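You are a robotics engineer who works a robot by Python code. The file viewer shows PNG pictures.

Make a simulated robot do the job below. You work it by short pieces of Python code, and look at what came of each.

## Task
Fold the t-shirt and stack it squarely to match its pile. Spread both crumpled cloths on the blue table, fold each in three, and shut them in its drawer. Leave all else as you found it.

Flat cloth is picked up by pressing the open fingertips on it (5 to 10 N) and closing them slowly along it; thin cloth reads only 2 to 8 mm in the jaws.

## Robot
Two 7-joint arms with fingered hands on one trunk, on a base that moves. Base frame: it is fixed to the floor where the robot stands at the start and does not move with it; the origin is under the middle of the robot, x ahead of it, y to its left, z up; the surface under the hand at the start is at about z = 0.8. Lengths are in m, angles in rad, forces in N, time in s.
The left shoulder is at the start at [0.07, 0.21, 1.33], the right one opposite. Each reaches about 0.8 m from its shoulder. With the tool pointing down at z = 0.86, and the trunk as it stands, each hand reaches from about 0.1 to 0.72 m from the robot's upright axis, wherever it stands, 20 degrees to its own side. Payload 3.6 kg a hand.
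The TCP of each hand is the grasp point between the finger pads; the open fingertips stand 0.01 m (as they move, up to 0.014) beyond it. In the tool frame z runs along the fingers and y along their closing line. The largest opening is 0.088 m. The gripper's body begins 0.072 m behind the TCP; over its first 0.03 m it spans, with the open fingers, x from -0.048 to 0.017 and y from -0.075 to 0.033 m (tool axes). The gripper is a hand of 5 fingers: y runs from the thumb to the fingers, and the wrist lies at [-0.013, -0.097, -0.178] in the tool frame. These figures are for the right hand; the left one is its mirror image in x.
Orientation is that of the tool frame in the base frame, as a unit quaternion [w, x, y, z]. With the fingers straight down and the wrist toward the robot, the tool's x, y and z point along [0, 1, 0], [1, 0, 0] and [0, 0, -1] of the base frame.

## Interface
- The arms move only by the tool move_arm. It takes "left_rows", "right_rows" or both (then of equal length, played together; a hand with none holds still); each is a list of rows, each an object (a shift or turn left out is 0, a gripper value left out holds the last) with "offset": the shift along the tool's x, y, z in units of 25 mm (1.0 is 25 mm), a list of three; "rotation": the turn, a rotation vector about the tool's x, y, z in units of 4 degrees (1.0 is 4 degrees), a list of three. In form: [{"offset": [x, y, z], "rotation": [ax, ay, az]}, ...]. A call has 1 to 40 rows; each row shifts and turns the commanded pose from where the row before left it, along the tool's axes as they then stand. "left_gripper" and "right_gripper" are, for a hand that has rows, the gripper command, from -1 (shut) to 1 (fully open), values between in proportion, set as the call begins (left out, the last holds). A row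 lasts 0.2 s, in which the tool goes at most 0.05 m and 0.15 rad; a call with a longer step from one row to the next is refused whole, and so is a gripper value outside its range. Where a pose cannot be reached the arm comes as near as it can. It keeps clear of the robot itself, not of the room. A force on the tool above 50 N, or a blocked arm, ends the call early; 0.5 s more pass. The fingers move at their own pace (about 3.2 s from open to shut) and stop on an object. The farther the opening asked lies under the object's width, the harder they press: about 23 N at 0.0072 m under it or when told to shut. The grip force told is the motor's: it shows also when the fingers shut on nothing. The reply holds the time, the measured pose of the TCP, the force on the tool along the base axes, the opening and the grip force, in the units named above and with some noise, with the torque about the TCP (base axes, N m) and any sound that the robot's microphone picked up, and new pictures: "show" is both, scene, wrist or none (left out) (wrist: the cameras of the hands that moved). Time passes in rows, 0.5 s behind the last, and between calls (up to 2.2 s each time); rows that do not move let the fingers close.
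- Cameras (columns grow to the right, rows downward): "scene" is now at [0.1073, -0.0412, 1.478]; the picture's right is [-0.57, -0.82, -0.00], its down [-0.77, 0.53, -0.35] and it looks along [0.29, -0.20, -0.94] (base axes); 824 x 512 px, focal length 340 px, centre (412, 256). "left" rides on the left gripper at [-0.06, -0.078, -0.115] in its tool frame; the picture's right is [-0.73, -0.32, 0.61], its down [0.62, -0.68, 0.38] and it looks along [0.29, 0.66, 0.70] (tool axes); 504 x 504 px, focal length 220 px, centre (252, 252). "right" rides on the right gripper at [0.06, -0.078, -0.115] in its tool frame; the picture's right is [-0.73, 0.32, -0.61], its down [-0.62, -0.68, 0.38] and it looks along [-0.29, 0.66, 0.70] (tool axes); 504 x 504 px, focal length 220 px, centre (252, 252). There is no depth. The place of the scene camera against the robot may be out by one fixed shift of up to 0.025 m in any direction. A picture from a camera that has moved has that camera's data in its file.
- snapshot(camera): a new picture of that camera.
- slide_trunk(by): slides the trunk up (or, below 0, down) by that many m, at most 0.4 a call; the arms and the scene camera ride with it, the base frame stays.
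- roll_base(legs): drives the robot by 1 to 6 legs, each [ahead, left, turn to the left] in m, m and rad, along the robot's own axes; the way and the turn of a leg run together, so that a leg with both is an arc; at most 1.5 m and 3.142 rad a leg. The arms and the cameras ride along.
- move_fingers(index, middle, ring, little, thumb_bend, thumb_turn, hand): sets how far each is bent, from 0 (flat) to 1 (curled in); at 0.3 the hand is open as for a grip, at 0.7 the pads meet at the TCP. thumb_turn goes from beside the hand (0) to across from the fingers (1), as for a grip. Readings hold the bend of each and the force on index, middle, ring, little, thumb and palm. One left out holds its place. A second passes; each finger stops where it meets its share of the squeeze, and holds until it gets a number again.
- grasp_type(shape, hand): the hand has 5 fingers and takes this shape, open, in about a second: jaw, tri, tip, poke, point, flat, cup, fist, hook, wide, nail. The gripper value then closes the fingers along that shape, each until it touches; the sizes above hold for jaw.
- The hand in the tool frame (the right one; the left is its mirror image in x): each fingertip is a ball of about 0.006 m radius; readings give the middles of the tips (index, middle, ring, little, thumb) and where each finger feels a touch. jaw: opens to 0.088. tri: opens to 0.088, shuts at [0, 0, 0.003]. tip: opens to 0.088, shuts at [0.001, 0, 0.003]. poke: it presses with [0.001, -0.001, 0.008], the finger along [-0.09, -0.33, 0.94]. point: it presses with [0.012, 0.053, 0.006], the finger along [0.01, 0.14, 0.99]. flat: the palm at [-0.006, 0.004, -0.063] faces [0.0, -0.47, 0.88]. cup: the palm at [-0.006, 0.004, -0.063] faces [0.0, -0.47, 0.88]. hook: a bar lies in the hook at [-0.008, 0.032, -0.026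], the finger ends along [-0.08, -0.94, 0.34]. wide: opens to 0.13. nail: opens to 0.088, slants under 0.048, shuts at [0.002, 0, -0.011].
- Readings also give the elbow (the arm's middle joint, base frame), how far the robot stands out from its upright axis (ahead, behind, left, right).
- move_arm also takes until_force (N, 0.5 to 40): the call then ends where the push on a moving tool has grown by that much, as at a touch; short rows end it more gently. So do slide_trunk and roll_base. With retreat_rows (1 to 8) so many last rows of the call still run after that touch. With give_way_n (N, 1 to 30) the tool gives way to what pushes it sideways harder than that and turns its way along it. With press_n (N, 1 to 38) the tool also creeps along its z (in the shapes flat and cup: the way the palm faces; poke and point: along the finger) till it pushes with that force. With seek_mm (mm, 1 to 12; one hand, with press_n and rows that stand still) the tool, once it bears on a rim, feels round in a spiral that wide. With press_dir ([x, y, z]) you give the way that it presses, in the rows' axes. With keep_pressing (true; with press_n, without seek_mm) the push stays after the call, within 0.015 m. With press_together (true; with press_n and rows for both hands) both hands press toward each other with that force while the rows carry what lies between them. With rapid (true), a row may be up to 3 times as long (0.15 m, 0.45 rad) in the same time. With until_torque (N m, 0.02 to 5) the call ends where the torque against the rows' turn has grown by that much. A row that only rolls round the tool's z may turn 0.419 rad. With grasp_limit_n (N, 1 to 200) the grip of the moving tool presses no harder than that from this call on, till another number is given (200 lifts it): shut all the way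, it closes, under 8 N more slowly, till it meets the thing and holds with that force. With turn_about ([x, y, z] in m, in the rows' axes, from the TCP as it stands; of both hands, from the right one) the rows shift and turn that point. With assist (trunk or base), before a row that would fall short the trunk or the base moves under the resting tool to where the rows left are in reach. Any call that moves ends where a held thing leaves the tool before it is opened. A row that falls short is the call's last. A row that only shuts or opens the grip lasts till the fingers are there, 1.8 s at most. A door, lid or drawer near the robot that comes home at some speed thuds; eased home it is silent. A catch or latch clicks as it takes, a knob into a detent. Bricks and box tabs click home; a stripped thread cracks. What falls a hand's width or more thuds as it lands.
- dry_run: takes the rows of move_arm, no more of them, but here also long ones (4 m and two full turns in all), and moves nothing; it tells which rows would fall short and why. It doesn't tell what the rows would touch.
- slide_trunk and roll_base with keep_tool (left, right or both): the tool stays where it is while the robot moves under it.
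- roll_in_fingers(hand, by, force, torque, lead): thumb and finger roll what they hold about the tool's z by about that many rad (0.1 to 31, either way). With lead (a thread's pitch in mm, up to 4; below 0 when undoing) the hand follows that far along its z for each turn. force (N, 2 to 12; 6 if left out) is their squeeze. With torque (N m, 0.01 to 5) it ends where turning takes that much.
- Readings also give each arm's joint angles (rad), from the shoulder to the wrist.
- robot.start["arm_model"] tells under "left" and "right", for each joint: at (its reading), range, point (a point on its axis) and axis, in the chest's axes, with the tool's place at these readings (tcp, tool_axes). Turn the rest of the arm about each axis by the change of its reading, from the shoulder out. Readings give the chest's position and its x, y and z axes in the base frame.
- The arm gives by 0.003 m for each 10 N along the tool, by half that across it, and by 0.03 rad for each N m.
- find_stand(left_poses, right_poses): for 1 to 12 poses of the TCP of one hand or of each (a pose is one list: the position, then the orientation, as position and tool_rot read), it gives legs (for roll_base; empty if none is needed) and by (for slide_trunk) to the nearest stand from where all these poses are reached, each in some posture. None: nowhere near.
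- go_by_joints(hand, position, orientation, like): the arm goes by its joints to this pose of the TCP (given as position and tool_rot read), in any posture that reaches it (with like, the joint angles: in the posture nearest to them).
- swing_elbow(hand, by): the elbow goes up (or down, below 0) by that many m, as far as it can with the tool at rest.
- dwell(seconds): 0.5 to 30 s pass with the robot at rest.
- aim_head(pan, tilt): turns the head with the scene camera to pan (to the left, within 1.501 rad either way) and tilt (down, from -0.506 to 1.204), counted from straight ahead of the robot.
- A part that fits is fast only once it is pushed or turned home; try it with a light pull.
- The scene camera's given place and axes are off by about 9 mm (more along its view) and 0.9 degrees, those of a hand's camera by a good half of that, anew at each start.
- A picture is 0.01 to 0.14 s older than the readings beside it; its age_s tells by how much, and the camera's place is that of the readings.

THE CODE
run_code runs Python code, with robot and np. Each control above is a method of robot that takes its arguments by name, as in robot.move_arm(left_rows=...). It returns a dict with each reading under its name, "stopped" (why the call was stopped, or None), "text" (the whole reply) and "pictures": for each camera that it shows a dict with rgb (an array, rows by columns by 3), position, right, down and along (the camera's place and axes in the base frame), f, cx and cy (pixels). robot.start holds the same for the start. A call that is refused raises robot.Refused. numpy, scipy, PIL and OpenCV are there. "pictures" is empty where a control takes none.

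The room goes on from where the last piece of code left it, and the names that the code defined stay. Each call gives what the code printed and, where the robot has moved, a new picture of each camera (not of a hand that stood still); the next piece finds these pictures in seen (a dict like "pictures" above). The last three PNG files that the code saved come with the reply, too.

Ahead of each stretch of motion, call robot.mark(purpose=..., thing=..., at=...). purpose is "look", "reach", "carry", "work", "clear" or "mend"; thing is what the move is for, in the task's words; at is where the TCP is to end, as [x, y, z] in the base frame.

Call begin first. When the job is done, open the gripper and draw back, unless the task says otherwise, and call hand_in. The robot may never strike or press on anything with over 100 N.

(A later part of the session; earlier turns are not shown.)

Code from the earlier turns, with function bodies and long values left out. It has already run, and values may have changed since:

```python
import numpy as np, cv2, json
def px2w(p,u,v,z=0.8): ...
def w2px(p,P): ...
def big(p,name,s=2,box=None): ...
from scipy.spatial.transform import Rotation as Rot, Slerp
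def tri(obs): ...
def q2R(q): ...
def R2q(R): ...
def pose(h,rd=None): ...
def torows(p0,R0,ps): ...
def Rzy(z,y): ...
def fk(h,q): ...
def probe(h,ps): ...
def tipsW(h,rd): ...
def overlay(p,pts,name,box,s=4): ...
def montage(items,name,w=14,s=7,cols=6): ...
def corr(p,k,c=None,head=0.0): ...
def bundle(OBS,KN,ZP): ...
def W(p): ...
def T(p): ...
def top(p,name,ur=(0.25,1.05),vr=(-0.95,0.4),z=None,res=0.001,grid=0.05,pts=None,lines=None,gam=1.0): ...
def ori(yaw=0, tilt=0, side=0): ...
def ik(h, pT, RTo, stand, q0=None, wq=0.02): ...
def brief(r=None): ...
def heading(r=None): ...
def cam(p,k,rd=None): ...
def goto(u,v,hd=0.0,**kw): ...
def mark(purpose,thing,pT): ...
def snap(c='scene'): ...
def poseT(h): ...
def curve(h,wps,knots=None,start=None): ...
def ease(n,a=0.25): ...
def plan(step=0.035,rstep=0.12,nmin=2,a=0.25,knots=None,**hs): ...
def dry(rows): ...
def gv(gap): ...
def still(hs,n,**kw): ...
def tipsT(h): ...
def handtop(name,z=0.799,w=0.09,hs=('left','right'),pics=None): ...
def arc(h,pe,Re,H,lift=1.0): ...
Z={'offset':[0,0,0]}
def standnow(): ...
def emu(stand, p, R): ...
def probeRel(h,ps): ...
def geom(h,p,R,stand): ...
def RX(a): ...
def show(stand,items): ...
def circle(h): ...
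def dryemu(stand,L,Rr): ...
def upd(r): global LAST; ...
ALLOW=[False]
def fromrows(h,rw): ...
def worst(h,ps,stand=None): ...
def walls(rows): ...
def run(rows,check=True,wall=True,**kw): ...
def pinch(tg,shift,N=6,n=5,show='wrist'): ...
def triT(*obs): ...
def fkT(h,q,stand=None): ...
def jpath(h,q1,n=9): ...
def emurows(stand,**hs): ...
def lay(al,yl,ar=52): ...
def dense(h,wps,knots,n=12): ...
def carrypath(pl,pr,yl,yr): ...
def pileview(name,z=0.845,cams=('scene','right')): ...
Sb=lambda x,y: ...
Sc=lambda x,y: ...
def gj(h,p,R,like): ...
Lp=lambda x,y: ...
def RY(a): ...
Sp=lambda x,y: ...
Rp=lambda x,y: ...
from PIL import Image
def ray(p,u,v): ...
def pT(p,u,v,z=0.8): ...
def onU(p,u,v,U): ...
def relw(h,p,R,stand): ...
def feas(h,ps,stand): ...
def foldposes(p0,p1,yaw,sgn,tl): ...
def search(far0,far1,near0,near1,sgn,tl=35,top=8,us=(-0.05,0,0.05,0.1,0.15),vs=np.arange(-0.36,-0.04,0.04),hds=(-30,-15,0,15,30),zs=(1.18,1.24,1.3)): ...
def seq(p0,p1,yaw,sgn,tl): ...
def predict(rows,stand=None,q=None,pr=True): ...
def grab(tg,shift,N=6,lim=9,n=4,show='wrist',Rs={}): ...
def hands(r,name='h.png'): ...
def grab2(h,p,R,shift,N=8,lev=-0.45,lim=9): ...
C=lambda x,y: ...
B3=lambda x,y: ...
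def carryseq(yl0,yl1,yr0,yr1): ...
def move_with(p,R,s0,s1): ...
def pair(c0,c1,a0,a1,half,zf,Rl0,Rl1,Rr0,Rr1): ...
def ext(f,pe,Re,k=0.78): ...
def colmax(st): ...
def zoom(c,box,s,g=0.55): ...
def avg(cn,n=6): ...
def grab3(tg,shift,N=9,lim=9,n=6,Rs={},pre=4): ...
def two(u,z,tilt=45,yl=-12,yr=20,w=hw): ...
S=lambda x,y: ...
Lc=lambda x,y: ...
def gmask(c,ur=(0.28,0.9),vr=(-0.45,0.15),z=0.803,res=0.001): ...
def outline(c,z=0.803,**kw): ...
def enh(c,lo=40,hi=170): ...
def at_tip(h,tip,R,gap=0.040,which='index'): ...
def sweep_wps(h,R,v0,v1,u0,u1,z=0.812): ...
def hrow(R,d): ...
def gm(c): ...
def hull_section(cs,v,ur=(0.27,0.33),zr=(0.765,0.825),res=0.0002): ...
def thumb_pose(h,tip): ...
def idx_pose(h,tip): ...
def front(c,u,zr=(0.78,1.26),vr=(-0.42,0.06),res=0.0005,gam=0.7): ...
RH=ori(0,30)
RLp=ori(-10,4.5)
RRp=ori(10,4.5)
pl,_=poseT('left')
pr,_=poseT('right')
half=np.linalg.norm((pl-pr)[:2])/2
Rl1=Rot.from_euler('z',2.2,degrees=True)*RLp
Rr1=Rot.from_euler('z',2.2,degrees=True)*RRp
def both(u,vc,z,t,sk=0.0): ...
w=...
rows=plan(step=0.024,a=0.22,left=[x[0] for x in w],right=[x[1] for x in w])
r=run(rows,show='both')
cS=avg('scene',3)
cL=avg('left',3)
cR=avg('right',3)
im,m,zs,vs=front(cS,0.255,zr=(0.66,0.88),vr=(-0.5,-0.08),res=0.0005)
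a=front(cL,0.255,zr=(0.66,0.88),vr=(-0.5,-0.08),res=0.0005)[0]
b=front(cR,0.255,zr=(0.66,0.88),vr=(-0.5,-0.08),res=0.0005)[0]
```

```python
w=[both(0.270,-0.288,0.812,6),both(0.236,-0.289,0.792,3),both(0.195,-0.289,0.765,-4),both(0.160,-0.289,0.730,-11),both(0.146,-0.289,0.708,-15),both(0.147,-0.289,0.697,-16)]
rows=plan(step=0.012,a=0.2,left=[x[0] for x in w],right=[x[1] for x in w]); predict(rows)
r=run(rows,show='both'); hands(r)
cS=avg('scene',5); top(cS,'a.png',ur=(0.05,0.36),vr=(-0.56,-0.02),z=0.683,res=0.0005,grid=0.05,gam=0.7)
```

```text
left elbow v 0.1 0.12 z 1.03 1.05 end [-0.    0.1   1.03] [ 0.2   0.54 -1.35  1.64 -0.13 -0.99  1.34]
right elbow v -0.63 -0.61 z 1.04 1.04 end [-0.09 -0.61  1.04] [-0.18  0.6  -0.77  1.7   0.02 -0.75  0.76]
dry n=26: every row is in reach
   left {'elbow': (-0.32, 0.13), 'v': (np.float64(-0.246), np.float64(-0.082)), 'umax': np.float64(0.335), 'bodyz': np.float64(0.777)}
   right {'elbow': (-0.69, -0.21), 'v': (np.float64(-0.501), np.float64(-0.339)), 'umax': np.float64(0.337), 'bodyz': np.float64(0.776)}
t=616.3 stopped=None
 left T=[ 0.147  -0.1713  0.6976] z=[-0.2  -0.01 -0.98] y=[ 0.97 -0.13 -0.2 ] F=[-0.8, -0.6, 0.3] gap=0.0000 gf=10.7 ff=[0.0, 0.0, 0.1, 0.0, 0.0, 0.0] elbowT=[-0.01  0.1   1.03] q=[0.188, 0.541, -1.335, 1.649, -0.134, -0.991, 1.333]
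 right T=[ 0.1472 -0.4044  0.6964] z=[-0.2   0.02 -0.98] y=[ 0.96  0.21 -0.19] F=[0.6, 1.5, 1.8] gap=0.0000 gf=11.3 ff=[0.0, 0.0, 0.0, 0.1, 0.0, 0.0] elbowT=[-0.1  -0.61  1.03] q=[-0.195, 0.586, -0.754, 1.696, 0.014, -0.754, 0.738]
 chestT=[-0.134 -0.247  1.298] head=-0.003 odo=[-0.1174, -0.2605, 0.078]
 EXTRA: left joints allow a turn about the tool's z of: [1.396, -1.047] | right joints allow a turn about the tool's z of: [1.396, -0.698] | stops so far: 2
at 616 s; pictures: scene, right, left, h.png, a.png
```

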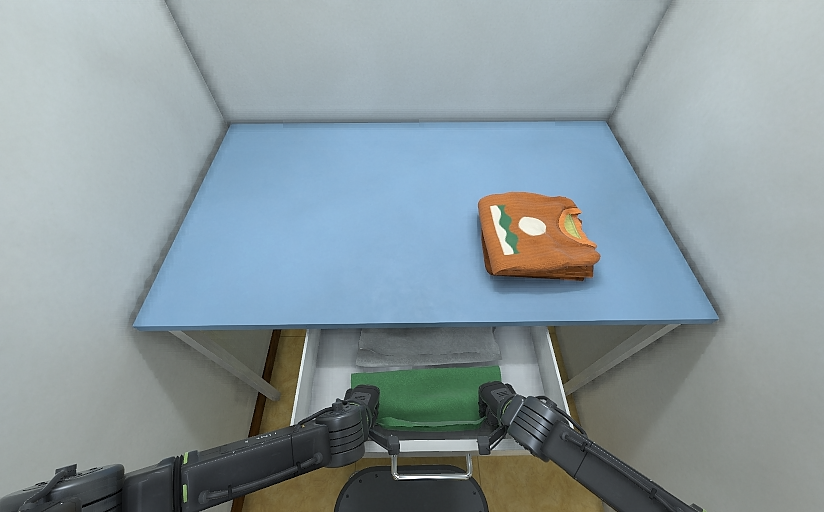

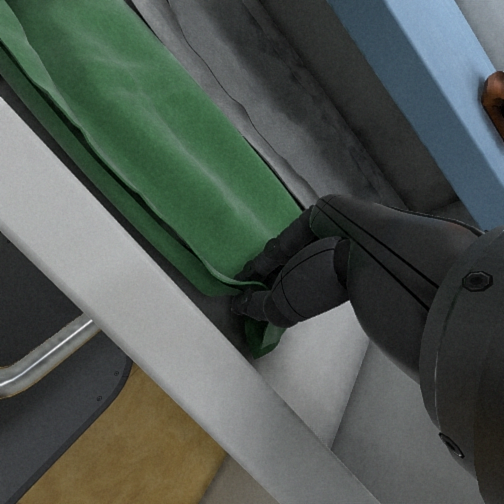

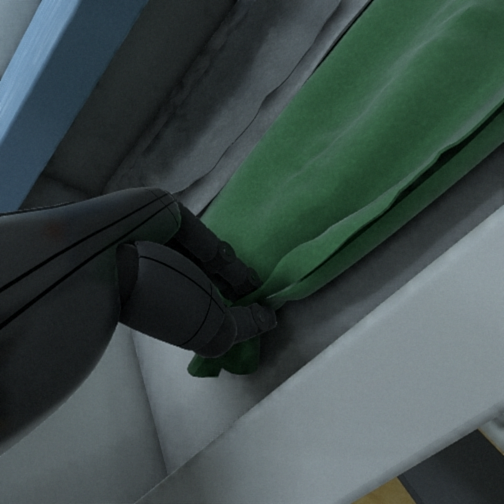

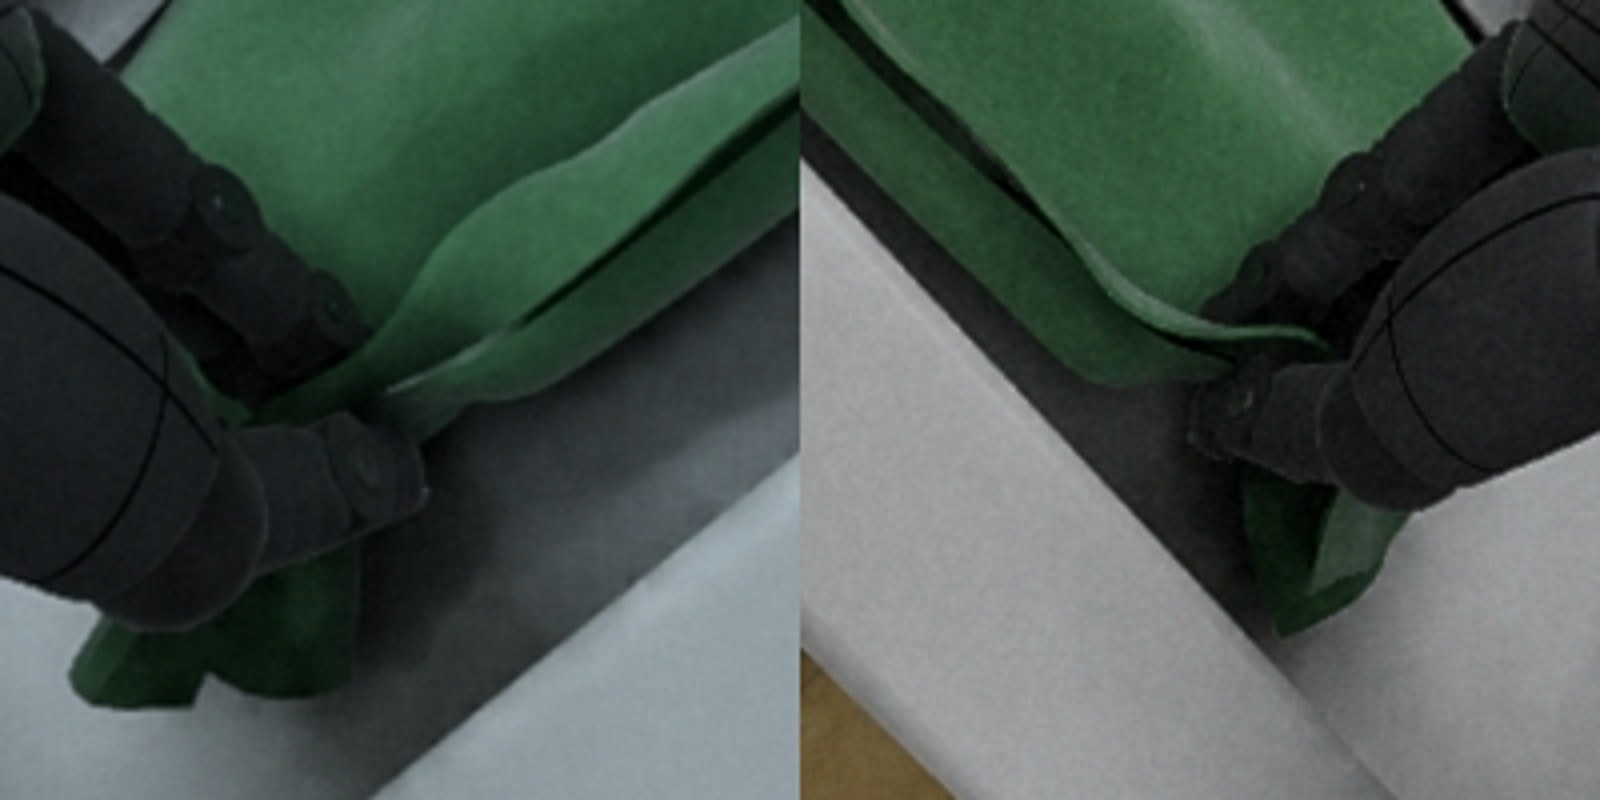

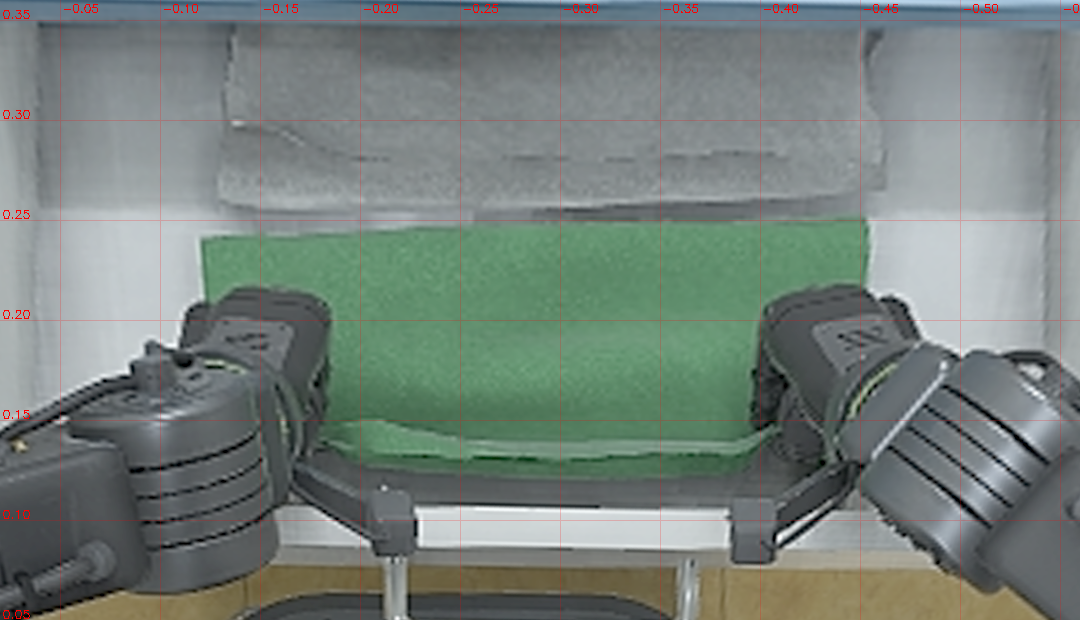

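```python
w=both(0.150,-0.289,0.6905,-16)
run(plan(step=0.004,nmin=2,left=[w[0]],right=[w[1]]))
mark('clear','green cloth',(0.16,-0.13,0.80))
w=both(0.145,-0.289,0.693,-18)
r=run(plan(step=0.002,a=0,nmin=5,left=[w[0]],right=[w[1]]),left_gripper=gv(0.040),right_gripper=gv(0.040),show='wrist'); hands(r)
print(tipsT('left').round(4),tipsT('right').round(4))
cS=avg('scene',5); top(cS,'a.png',ur=(0.05,0.36),vr=(-0.56,-0.02),z=0.683,res=0.0005,grid=0.05,gam=0.7)
```

```text
dry n=2: every row is in reach
   left {'elbow': (-0.29, 0.1), 'v': (np.float64(-0.246), np.float64(-0.085)), 'umax': np.float64(0.215), 'bodyz': np.float64(0.77)}
   right {'elbow': (-0.65, -0.25), 'v': (np.float64(-0.501), np.float64(-0.34)), 'umax': np.float64(0.217), 'bodyz': np.float64(0.769)}
t=617.4 stopped=None
 left T=[ 0.1498 -0.1733  0.6905] z=[-0.21 -0.02 -0.98] y=[ 0.97 -0.13 -0.2 ] F=[0.0, -0.3, 1.1] gap=0.0000 gf=10.4 ff=[0.1, 0.1, 0.0, 0.0, 0.0, 0.0] elbowT=[-0.    0.09  1.02] q=[0.195, 0.525, -1.333, 1.609, -0.119, -0.962, 1.328]
 right T=[ 0.1503 -0.4054  0.6907] z=[-0.2   0.02 -0.98] y=[ 0.96  0.21 -0.19] F=[0.3, 2.0, 2.2] gap=0.0000 gf=10.7 ff=[0.0, 0.1, 0.0, 0.0, 0.0, 0.1] elbowT=[-0.1  -0.61  1.03] q=[-0.183, 0.576, -0.757, 1.665, 0.019, -0.735, 0.731]
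 chestT=[-0.134 -0.247  1.298] head=-0.003 odo=[-0.1174, -0.2605, 0.078]
 EXTRA: left joints allow a turn about the tool's z of: [5.934, -1.047] | right joints allow a turn about the tool's z of: [1.396, -0.698] | stops so far: 2
dry n=5: every row is in reach
   left {'elbow': (-0.29, 0.1), 'v': (np.float64(-0.246), np.float64(-0.085)), 'umax': np.float64(0.213), 'bodyz': np.float64(0.77)}
   right {'elbow': (-0.65, -0.25), 'v': (np.float64(-0.502), np.float64(-0.34)), 'umax': np.float64(0.216), 'bodyz': np.float64(0.77)}
t=618.9 stopped=None
 left T=[ 0.1451 -0.1728  0.694 ] z=[-0.23 -0.01 -0.97] y=[ 0.96 -0.14 -0.22] F=[-1.2, 0.5, 4.4] gap=0.0430 gf=0.1 ff=[0.0, 0.0, 0.0, 0.0, 0.1, 0.0] elbowT=[-0.    0.09  1.03] q=[0.197, 0.532, -1.337, 1.63, -0.091, -0.983, 1.307]
 right T=[ 0.1446 -0.4049  0.6936] z=[-0.23  0.02 -0.97] y=[ 0.95  0.21 -0.22] F=[1.3, 0.4, 4.3] gap=0.0434 gf=0.0 ff=[0.1, 0.0, 0.1, 0.0, 0.0, 0.0] elbowT=[-0.09 -0.61  1.03] q=[-0.18, 0.586, -0.764, 1.684, 0.054, -0.768, 0.723]
 chestT=[-0.135 -0.247  1.298] head=-0.003 odo=[-0.1174, -0.2605, 0.078]
 EXTRA: left joints allow a turn about the tool's z of: [1.222, -1.047] | right joints allow a turn about the tool's z of: [1.222, -0.698] | stops so far: 2
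[[ 0.1708 -0.1816  0.6849]
 [ 0.1739 -0.168   0.6854]
 [ 0.1736 -0.154   0.6878]
 [ 0.1789 -0.1423  0.6955]
 [ 0.1183 -0.1684  0.6972]] [[ 0.1713 -0.3944  0.685 ]
 [ 0.1722 -0.4075  0.6842]
 [ 0.1746 -0.422   0.6865]
 [ 0.1819 -0.4351  0.6955]
 [ 0.1178 -0.4105  0.6966]]
at 619 s; pictures: scene, right, left, h.png, a.png
```

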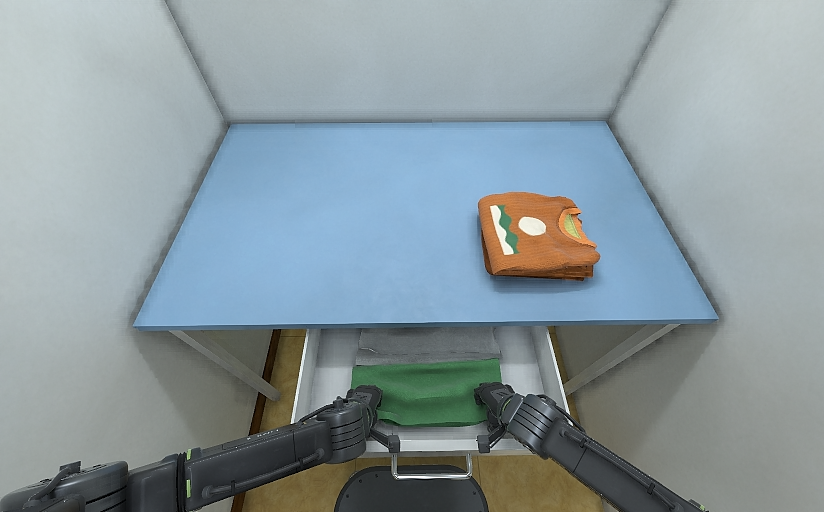

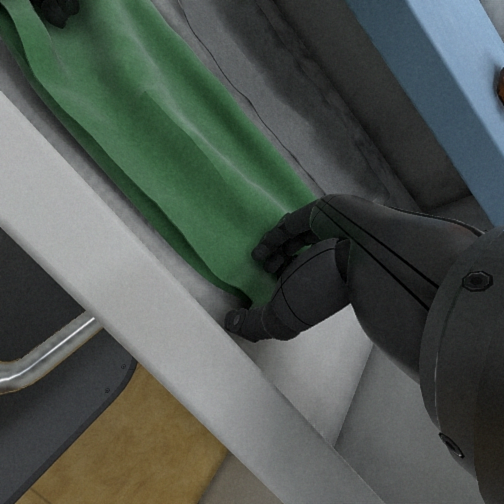

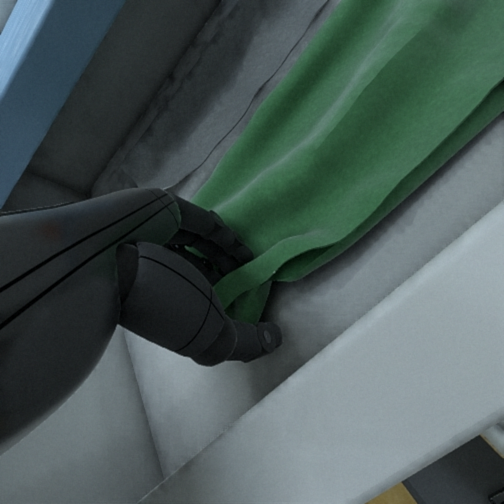

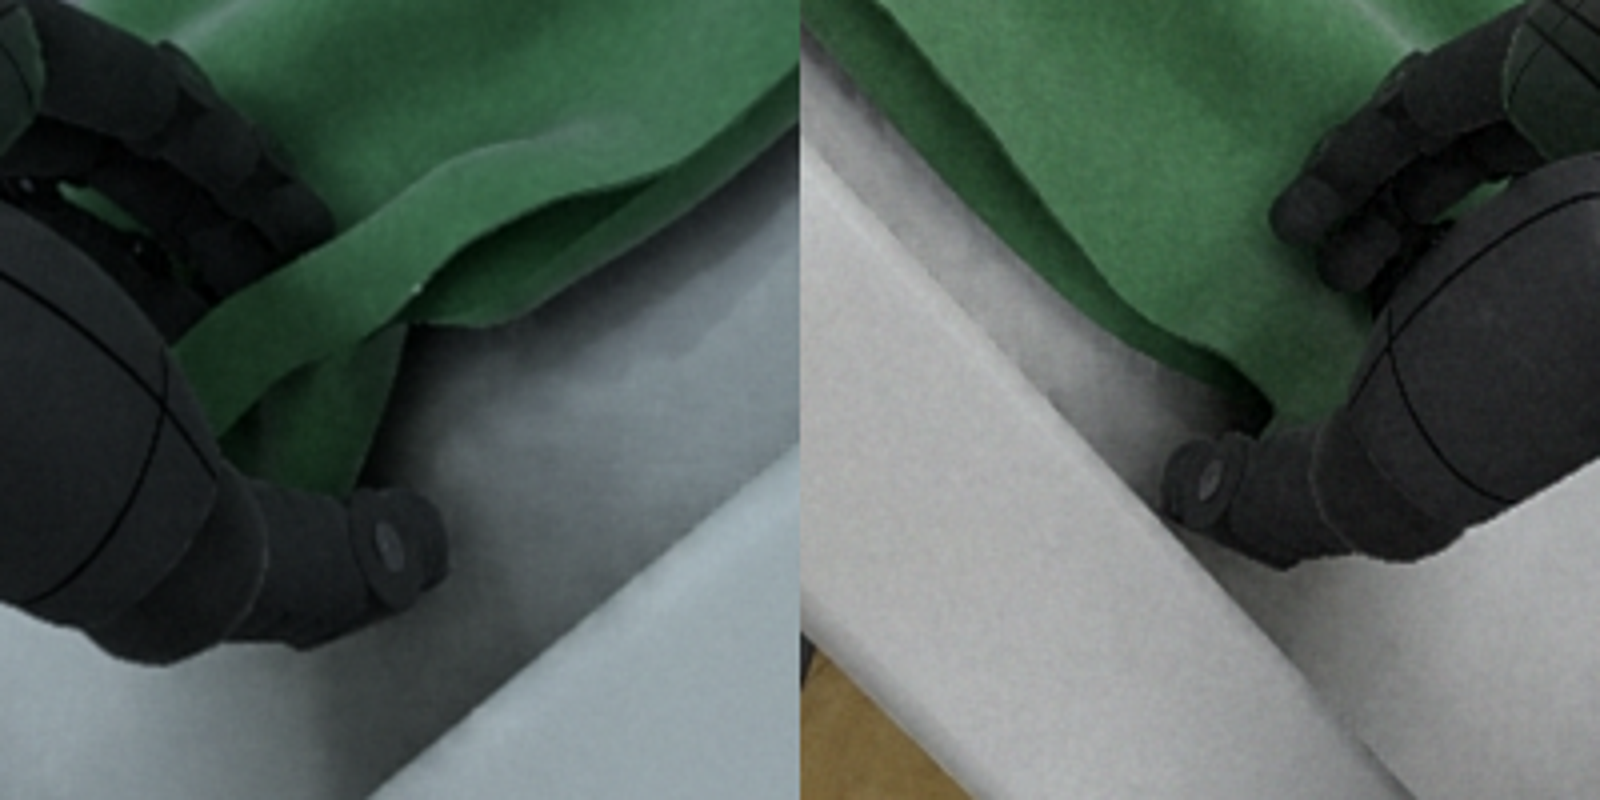

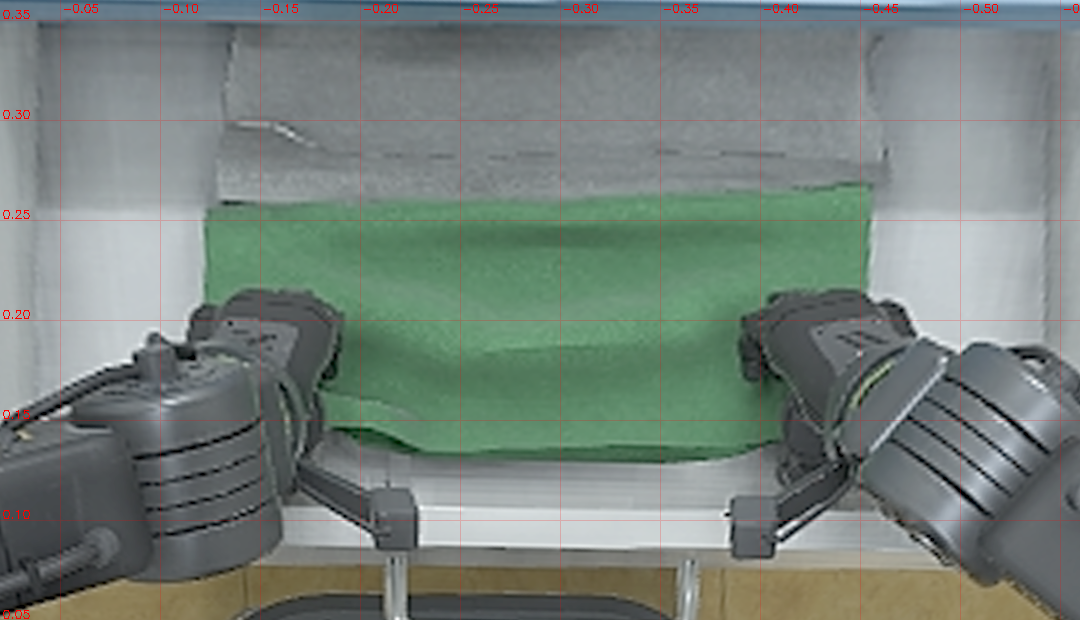

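```python
_,Rl=poseT('left');_,Rr_=poseT('right')
rws={'left_rows':[hrow(Rl,np.array([-0.0025,0,-0.0004]))]*3+[Z],'right_rows':[hrow(Rr_,np.array([-0.0025,0,-0.0004]))]*3+[Z]}
r=run(rws,check=False,wall=False,left_gripper=gv(0.031),right_gripper=gv(0.031),show='wrist'); hands(r,'h0.png')
print(tipsT('left').round(4),tipsT('right').round(4))
pl,_=poseT('left');pr,_=poseT('right')
rows=plan(step=0.016,knots=[0.3,1.0],left=[(pl+[0.002,0.002,0.024],None),((0.16,-0.15,0.80),ori(-12,0))],right=[(pr+[0.002,-0.002,0.024],None),((0.15,-0.40,0.80),ori(10,0))])
r=run(rows,show='wrist'); hands(r)
cS=avg('scene',5); top(cS,'a.png',ur=(0.05,0.36),vr=(-0.56,-0.02),z=0.683,res=0.0005,grid=0.05,gam=0.7)
```

```text
left {'elbow': (-0.29, 0.1), 'v': (np.float64(-0.246), np.float64(-0.085)), 'umax': np.float64(0.207), 'bodyz': np.float64(0.771)}
   right {'elbow': (-0.65, -0.25), 'v': (np.float64(-0.502), np.float64(-0.34)), 'umax': np.float64(0.209), 'bodyz': np.float64(0.77)}
t=620.4 stopped=None
 left T=[ 0.138  -0.1728  0.6925] z=[-0.23 -0.01 -0.97] y=[ 0.96 -0.14 -0.22] F=[0.6, 0.4, 3.1] gap=0.0317 gf=0.0 ff=[0.1, 0.0, 0.0, 0.1, 0.0, 0.0] elbowT=[-0.01  0.09  1.03] q=[0.182, 0.536, -1.337, 1.637, -0.108, -0.984, 1.316]
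 right T=[ 0.1375 -0.4053  0.6916] z=[-0.23  0.02 -0.97] y=[ 0.95  0.21 -0.22] F=[1.1, 1.2, 2.2] gap=0.0259 gf=0.9 ff=[0.0, 0.1, 0.1, 0.0, 0.0, 0.0] elbowT=[-0.1  -0.61  1.03] q=[-0.199, 0.588, -0.761, 1.688, 0.038, -0.761, 0.731]
 chestT=[-0.134 -0.247  1.298] head=-0.003 odo=[-0.1174, -0.2605, 0.078]
 EXTRA: left joints allow a turn about the tool's z of: [5.934, -1.047] | right joints allow a turn about the tool's z of: [1.222, -0.698] | stops so far: 2
[[ 0.1568 -0.1806  0.6847]
 [ 0.1591 -0.1672  0.6852]
 [ 0.1618 -0.1533  0.6862]
 [ 0.1672 -0.1405  0.6951]
 [ 0.1163 -0.1701  0.6956]] [[ 0.1513 -0.3968  0.6858]
 [ 0.1555 -0.4096  0.6851]
 [ 0.1556 -0.4248  0.687 ]
 [ 0.1622 -0.4366  0.6962]
 [ 0.1248 -0.4082  0.6929]]
dry n=11: every row is in reach
   left {'elbow': (-0.32, 0.16), 'v': (np.float64(-0.246), np.float64(-0.057)), 'umax': np.float64(0.229), 'bodyz': np.float64(0.773)}
   right {'elbow': (-0.69, -0.2), 'v': (np.float64(-0.503), np.float64(-0.329)), 'umax': np.float64(0.217), 'bodyz': np.float64(0.771)}
t=621.7 stopped=stopped in row 4 (right hand): the held thing left the tool; the commanded pose is now the measured one
 left T=[ 0.1395 -0.1714  0.7111] z=[-0.23 -0.01 -0.97] y=[ 0.96 -0.14 -0.22] F=[-0.9, 0.2, -0.2] gap=0.0313 gf=0.0 ff=[0.0, 0.1, 0.0, 0.0, 0.1, 0.0] elbowT=[-0.01  0.1   1.03] q=[0.187, 0.565, -1.326, 1.719, -0.086, -1.037, 1.297]
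 right T=[ 0.1387 -0.4067  0.7103] z=[-0.23  0.02 -0.97] y=[ 0.95  0.21 -0.22] F=[1.0, 1.0, 1.0] gap=0.0302 gf=0.0 ff=[0.0, 0.0, 0.1, 0.0, 0.0, 0.0] elbowT=[-0.1  -0.62  1.04] q=[-0.211, 0.621, -0.749, 1.77, 0.056, -0.813, 0.731]
 chestT=[-0.134 -0.247  1.298] head=-0.003 odo=[-0.1174, -0.2605, 0.078]
 EXTRA: left joints allow a turn about the tool's z of: [1.396, -0.524] | right joints allow a turn about the tool's z of: [1.222, -0.873] | stops so far: 2 | stopped in row 4 (right hand): the held thing left the tool; the commanded pose is now the measured one
Traceback (most recent call last):
  File "code233", line 7, in <module>
    r=run(rows,show='wrist'); hands(r)
  File "code29", line 29, in run
    r=upd(robot.move_arm(**{k:v[i:i+40] for k,v in rows.items()},**kw))
  File "code28", line 6, in upd
    brief(r); raise RuntimeError('stopped: '+str(r['stopped']))
              ^^^^^^^^^^^^^^^^^^^^^^^^^^^^^^^^^^^^^^^^^^^^^^^^^
RuntimeError: stopped: stopped in row 4 (right hand): the held thing left the tool; the commanded pose is now the measured one
at 622 s; pictures: scene, right, left, h0.png
```

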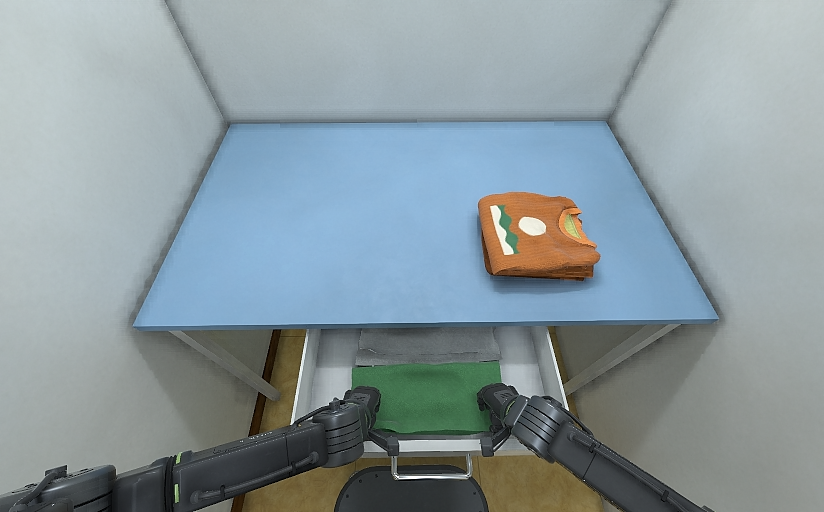

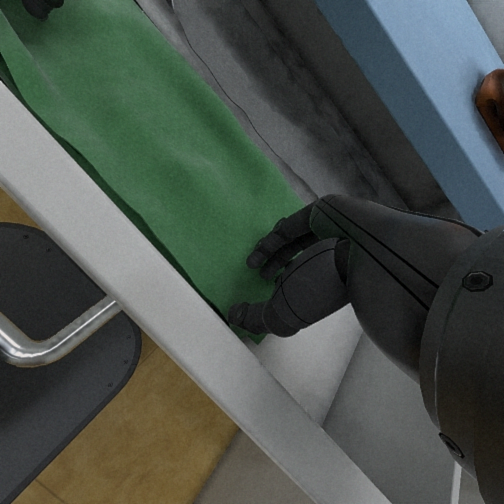

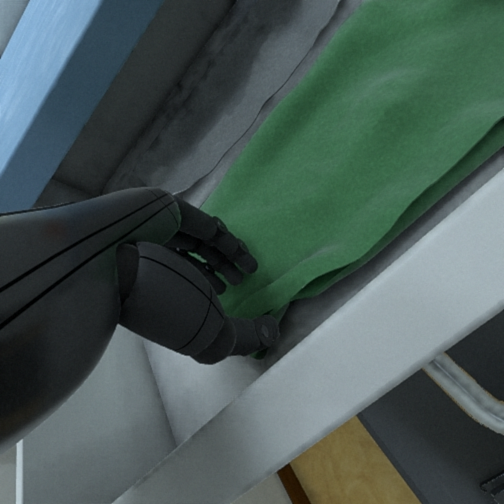

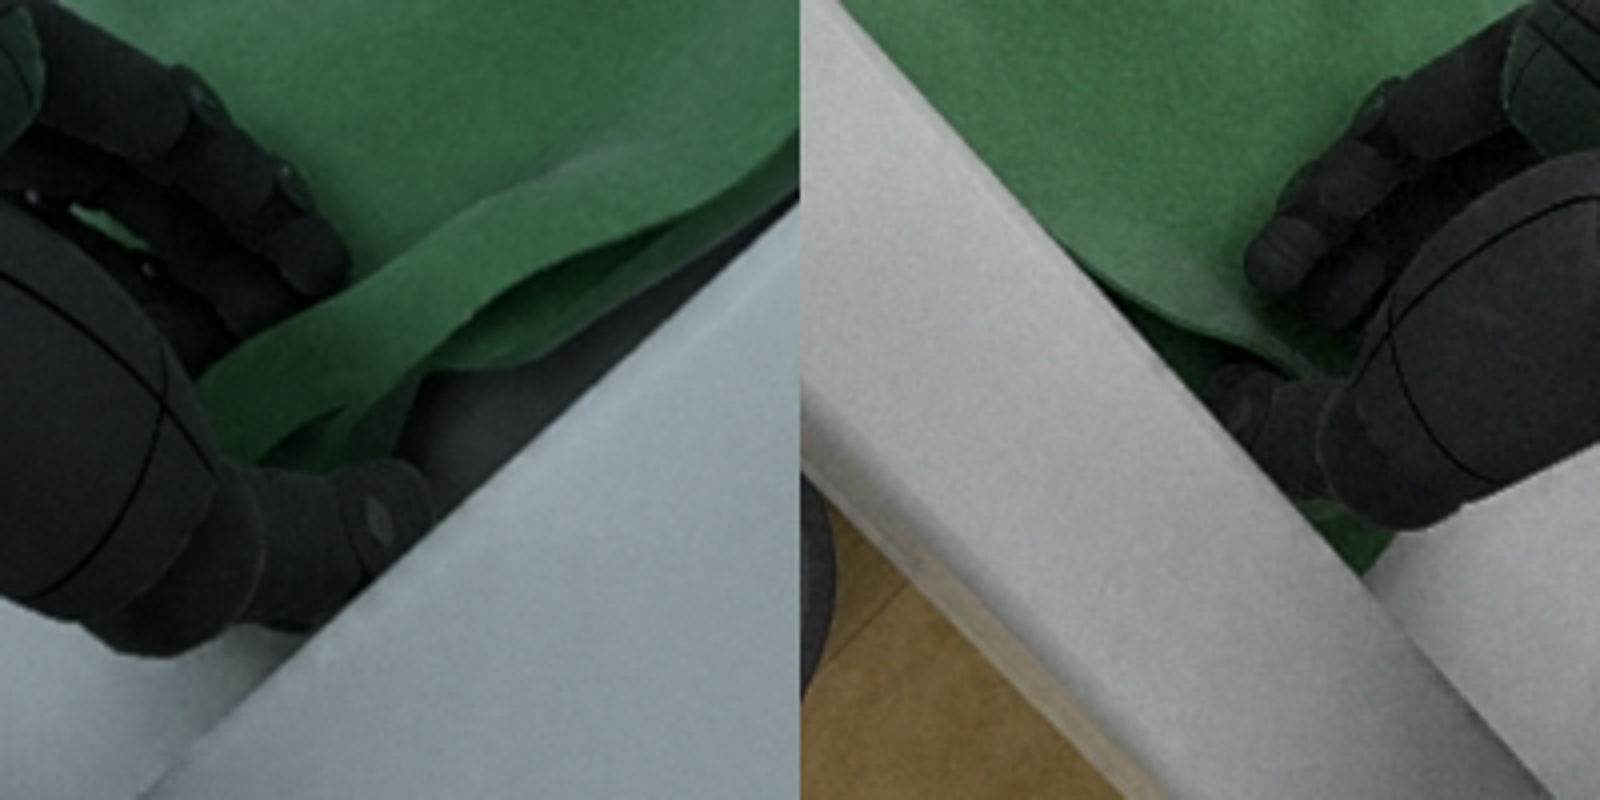

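```python
mark('reach','drawer',(0.042,-0.279,0.709))
rows=plan(step=0.03,rstep=0.12,knots=[0.3,0.58,0.84,1.0],
  left=[((0.152,-0.165,0.785),ori(-9,-5)),((0.165,-0.125,0.85),ori(-10,3)),((0.175,-0.07,0.89),ori(-12,9)),((0.18,-0.05,0.90),ori(-12,10))],
  right=[((0.148,-0.403,0.785),ori(11,-4)),((0.115,-0.355,0.825),ori(7,12)),((0.050,-0.292,0.812),ori(1,27)),((0.037,-0.279,0.768),RH)])
o=predict(rows); assert o['left'][0][:,1].max()<0.25
r=run(rows,grasp_limit_n=200,show='both')
cS=avg('scene',8); top(cS,'a.png',ur=(0.03,0.37),vr=(-0.56,-0.02),z=0.683,res=0.00045,grid=0.05,gam=0.7)
m,us,vs=gmask(cS,ur=(0.08,0.33),vr=(-0.55,-0.03),z=0.683)
for v in np.arange(-0.13,-0.46,-0.03):
    i=np.where(m[:,np.argmin(abs(vs-v))])[0]; print(round(v,2),us[i.max()].round(3),us[i.min()].round(3))
print('area',m.sum()*1e-6)
```

```text
left elbow v 0.11 0.24 z 1.03 1.17 end [-0.03  0.24  1.17] [ 0.16  1.22 -1.23  2.4  -0.36 -1.    1.46]
right elbow v -0.63 -0.51 z 1.04 1.07 end [-0.23 -0.51  1.04] [-0.62  0.26 -0.95  1.59 -1.81 -1.01  1.95]
dry n=18: every row is in reach
   left {'elbow': (-0.32, 0.24), 'v': (np.float64(-0.244), np.float64(0.049)), 'umax': np.float64(0.248), 'bodyz': np.float64(0.794)}
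   right {'elbow': (-0.69, -0.17), 'v': (np.float64(-0.503), np.float64(-0.194)), 'umax': np.float64(0.216), 'bodyz': np.float64(0.793)}
t=626.9 stopped=None
 left T=[ 0.1797 -0.0502  0.8993] z=[ 0.17 -0.04 -0.99] y=[ 0.96 -0.2   0.17] F=[0.0, 0.5, 0.1] gap=0.0313 gf=0.1 ff=[0.0, 0.1, 0.0, 0.0, 0.1, 0.0] elbowT=[-0.04  0.24  1.17] q=[0.12, 1.213, -1.182, 2.4, -0.349, -0.995, 1.438]
 right T=[ 0.037  -0.2792  0.7682] z=[ 0.5   0.   -0.87] y=[0.87 0.   0.5 ] F=[1.4, 0.0, 1.0] gap=0.0310 gf=0.0 ff=[0.0, 0.0, 0.1, 0.0, 0.1, 0.0] elbowT=[-0.21 -0.53  1.03] q=[-0.552, 0.305, -1.038, 1.592, -1.721, -1.08, 1.93]
 chestT=[-0.135 -0.246  1.298] head=-0.003 odo=[-0.1174, -0.2605, 0.078]
 EXTRA: left joints allow a turn about the tool's z of: [0.873, -1.222] | right joints allow a turn about the tool's z of: [0.0, -4.014] | stops so far: 2
-0.13 0.135 0.254
-0.16 0.123 0.257
-0.19 0.127 0.257
-0.22 0.12 0.26
-0.25 0.118 0.261
-0.28 0.117 0.261
-0.31 0.116 0.258
-0.34 0.114 0.26
-0.37 0.114 0.26
-0.4 0.12 0.261
-0.43 0.115 0.26
Traceback (most recent call last):
  File "code234", line 10, in <module>
    i=np.where(m[:,np.argmin(abs(vs-v))])[0]; print(round(v,2),us[i.max()].round(3),us[i.min()].round(3))
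                                                                  ~~~~~^^
ValueError: zero-size array to reduction operation maximum which has no identity
at 627 s; pictures: scene, right, left, a.png
```

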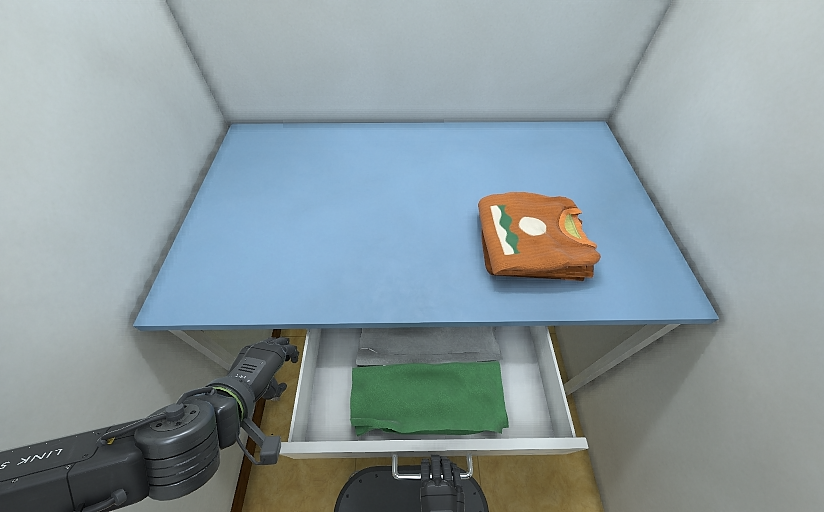

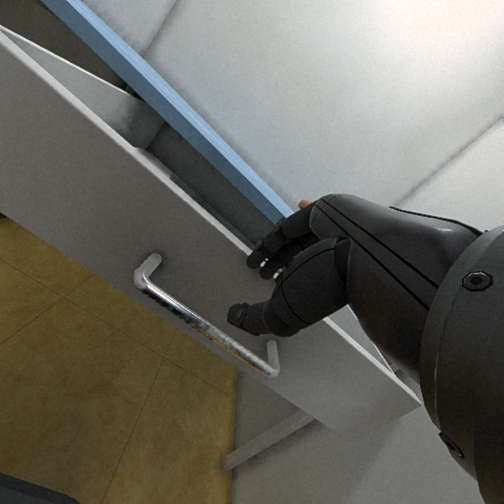

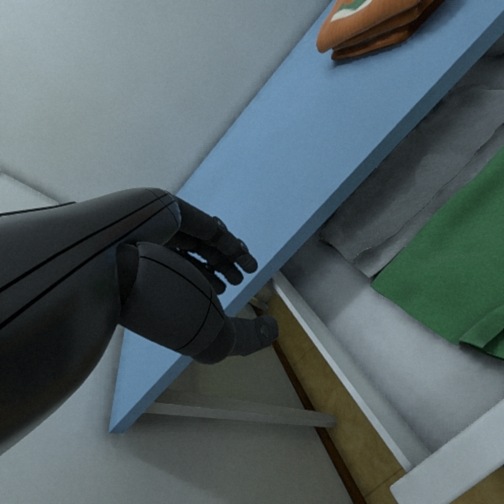

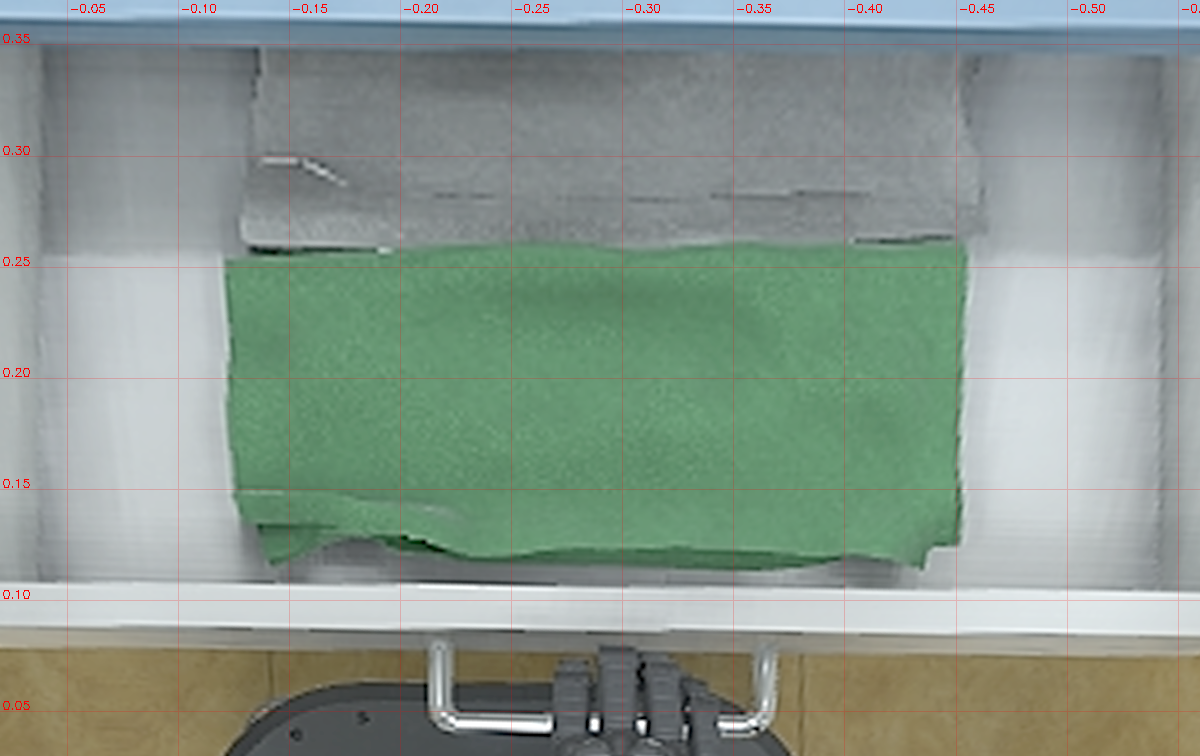

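```python
run(plan(step=0.018,nmin=4,right=[((0.0425,-0.279,0.709),RH)]))
r=still(['right'],2,right_gripper=-1); print(tipsT('right').round(3))
mark('work','drawer',(0.279,-0.279,0.709))
p1,_=poseT('right')
rows=plan(step=0.016,right=[((0.266,-0.2795,p1[2]),None)]); predict(rows)
r=run(rows,give_way_n=10,show='both')
```

```text
dry n=5: every row is in reach
   right {'elbow': (-0.55, -0.19), 'v': (np.float64(-0.353), np.float64(-0.194)), 'umax': np.float64(0.094), 'bodyz': np.float64(0.741)}
t=628.4 stopped=None
 left T=[ 0.1798 -0.0501  0.8993] z=[ 0.17 -0.04 -0.99] y=[ 0.96 -0.2   0.17] F=[-0.2, 0.6, 0.1] gap=0.0313 gf=0.0 ff=[0.1, 0.0, 0.1, 0.0, 0.0, 0.0] elbowT=[-0.04  0.24  1.17] q=[0.12, 1.215, -1.18, 2.402, -0.349, -0.995, 1.438]
 right T=[ 0.0429 -0.279   0.709 ] z=[ 0.5  -0.   -0.87] y=[ 0.87 -0.    0.5 ] F=[1.5, 0.2, 1.5] gap=0.0310 gf=0.1 ff=[0.0, 0.0, 0.0, 0.1, 0.0, 0.1] elbowT=[-0.18 -0.5   1.01] q=[-0.422, 0.222, -1.086, 1.272, -1.747, -1.122, 2.136]
 chestT=[-0.135 -0.246  1.298] head=-0.003 odo=[-0.1174, -0.2605, 0.078]
 EXTRA: right joints allow a turn about the tool's z of: [0.0, -1.222] | stops so far: 2
t=630.6 stopped=None
 left T=[ 0.1802 -0.0501  0.8993] z=[ 0.17 -0.04 -0.99] y=[ 0.96 -0.2   0.17] F=[-0.1, 0.4, 0.0] gap=0.0313 gf=0.1 ff=[0.0, 0.1, 0.0, 0.0, 0.1, 0.0] elbowT=[-0.04  0.24  1.17] q=[0.122, 1.215, -1.18, 2.402, -0.347, -0.995, 1.438]
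 right T=[ 0.0438 -0.279   0.7071] z=[ 0.5  -0.01 -0.87] y=[0.87 0.   0.5 ] F=[2.6, 0.9, 0.5] gap=0.0000 gf=23.2 ff=[9.2, 3.7, 2.3, 5.6, 21.5, 0.1] elbowT=[-0.18 -0.5   1.01] q=[-0.419, 0.218, -1.086, 1.264, -1.747, -1.119, 2.135]
 chestT=[-0.135 -0.246  1.298] head=-0.003 odo=[-0.1174, -0.2605, 0.078]
 EXTRA: right joints allow a turn about the tool's z of: [0.0, -1.222] | stops so far: 2
[[ 0.047 -0.273  0.707]
 [ 0.044 -0.288  0.707]
 [ 0.048 -0.303  0.71 ]
 [ 0.046 -0.315  0.721]
 [ 0.041 -0.279  0.704]]
right elbow v -0.5 -0.47 z 0.99 1.01 end [-0.06 -0.47  0.99] [-0.03  0.12 -0.91  1.13 -1.47 -0.79  1.96]
dry n=18: every row is in reach
   right {'elbow': (-0.52, -0.22), 'v': (np.float64(-0.352), np.float64(-0.194)), 'umax': np.float64(0.318), 'bodyz': np.float64(0.739)}
t=634.6 stopped=None
 left T=[ 0.179  -0.0502  0.8996] z=[ 0.17 -0.04 -0.99] y=[ 0.96 -0.2   0.17] F=[0.3, 0.2, -0.5] gap=0.0313 gf=0.0 ff=[0.0, 0.1, 0.0, 0.1, 0.0, 0.0] elbowT=[-0.04  0.24  1.17] q=[0.12, 1.213, -1.18, 2.402, -0.349, -0.995, 1.438]
 right T=[ 0.2578 -0.2798  0.7065] z=[ 0.5  -0.   -0.87] y=[ 0.87 -0.    0.5 ] F=[-15.9, -3.0, -2.1] gap=0.0000 gf=23.1 ff=[0.1, 0.1, 0.2, 1.0, 27.1, 0.1] elbowT=[-0.06 -0.47  0.99] q=[-0.045, 0.119, -0.906, 1.134, -1.494, -0.796, 1.967]
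 chestT=[-0.136 -0.246  1.298] head=-0.004 odo=[-0.1175, -0.2605, 0.078]
 EXTRA: right joints allow a turn about the tool's z of: [0.698, -2.269] | stops so far: 2
at 635 s; pictures: scene, right
```

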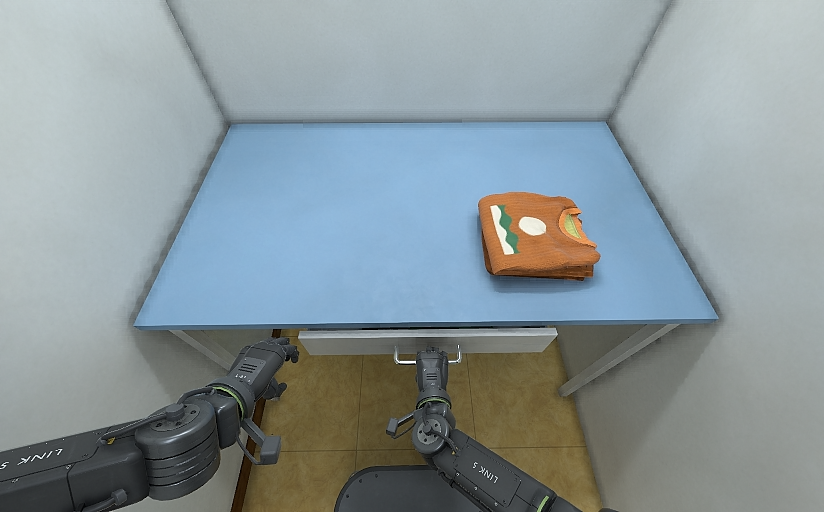

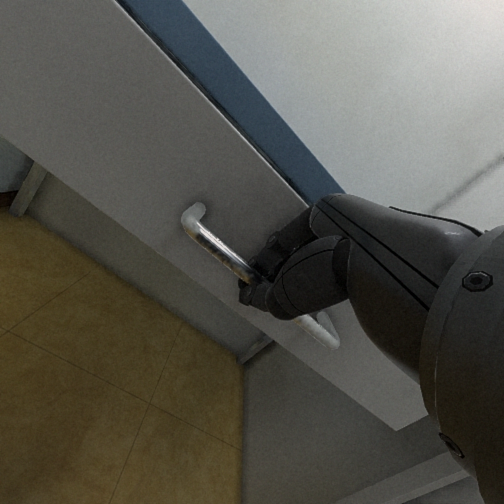

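```python
_,R1=poseT('right')
rws={'right_rows':[hrow(R1,np.array([0.003,0,0]))]*4+[hrow(R1,np.array([0.0015,0,0]))]*16}
ALLOW[0]=True
r=run(rws,check=False,until_force=6,give_way_n=10,show='scene')
ALLOW[0]=False
print(r['stopped'],[l for l in r['text'].split('\n') if 'sound' in l.lower() or 'heard' in l])
```

```text
right {'elbow': (-0.5, -0.24), 'v': (np.float64(-0.352), np.float64(-0.194)), 'umax': np.float64(0.346), 'bodyz': np.float64(0.738)}
t=637.9 stopped=stopped in row 15 (right hand): the force on the tool changed by as much as was asked; the commanded pose now lies on the row's line, as far along as the tool got
 left T=[ 0.1801 -0.05    0.8992] z=[ 0.17 -0.04 -0.99] y=[ 0.96 -0.2   0.17] F=[0.4, 1.1, -0.6] gap=0.0313 gf=0.0 ff=[0.0, 0.1, 0.0, 0.1, 0.0, 0.1] elbowT=[-0.04  0.24  1.17] q=[0.12, 1.213, -1.182, 2.4, -0.349, -0.995, 1.438]
 right T=[ 0.2799 -0.2799  0.7048] z=[ 0.5  -0.   -0.86] y=[ 0.86 -0.    0.5 ] F=[-8.5, -0.5, 0.5] gap=0.0000 gf=23.3 ff=[0.4, 0.0, 0.0, 1.7, 24.7, 0.0] elbowT=[-0.05 -0.46  0.99] q=[0.005, 0.098, -0.899, 1.073, -1.492, -0.771, 1.988]
 chestT=[-0.135 -0.246  1.298] head=-0.003 odo=[-0.1173, -0.2605, 0.078]
 EXTRA: right joints allow a turn about the tool's z of: [0.524, -2.094] | heard: thud | stops so far: 2 | stopped in row 15 (right hand): the force on the tool changed by as much as was asked; the commanded pose now lies on the row's line, as far along as the tool got
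stopped in row 15 (right hand): the force on the tool changed by as much as was asked; the commanded pose now lies on the row's line, as far along as the tool got ['heard: thud']
at 638 s; pictures: scene, right
```

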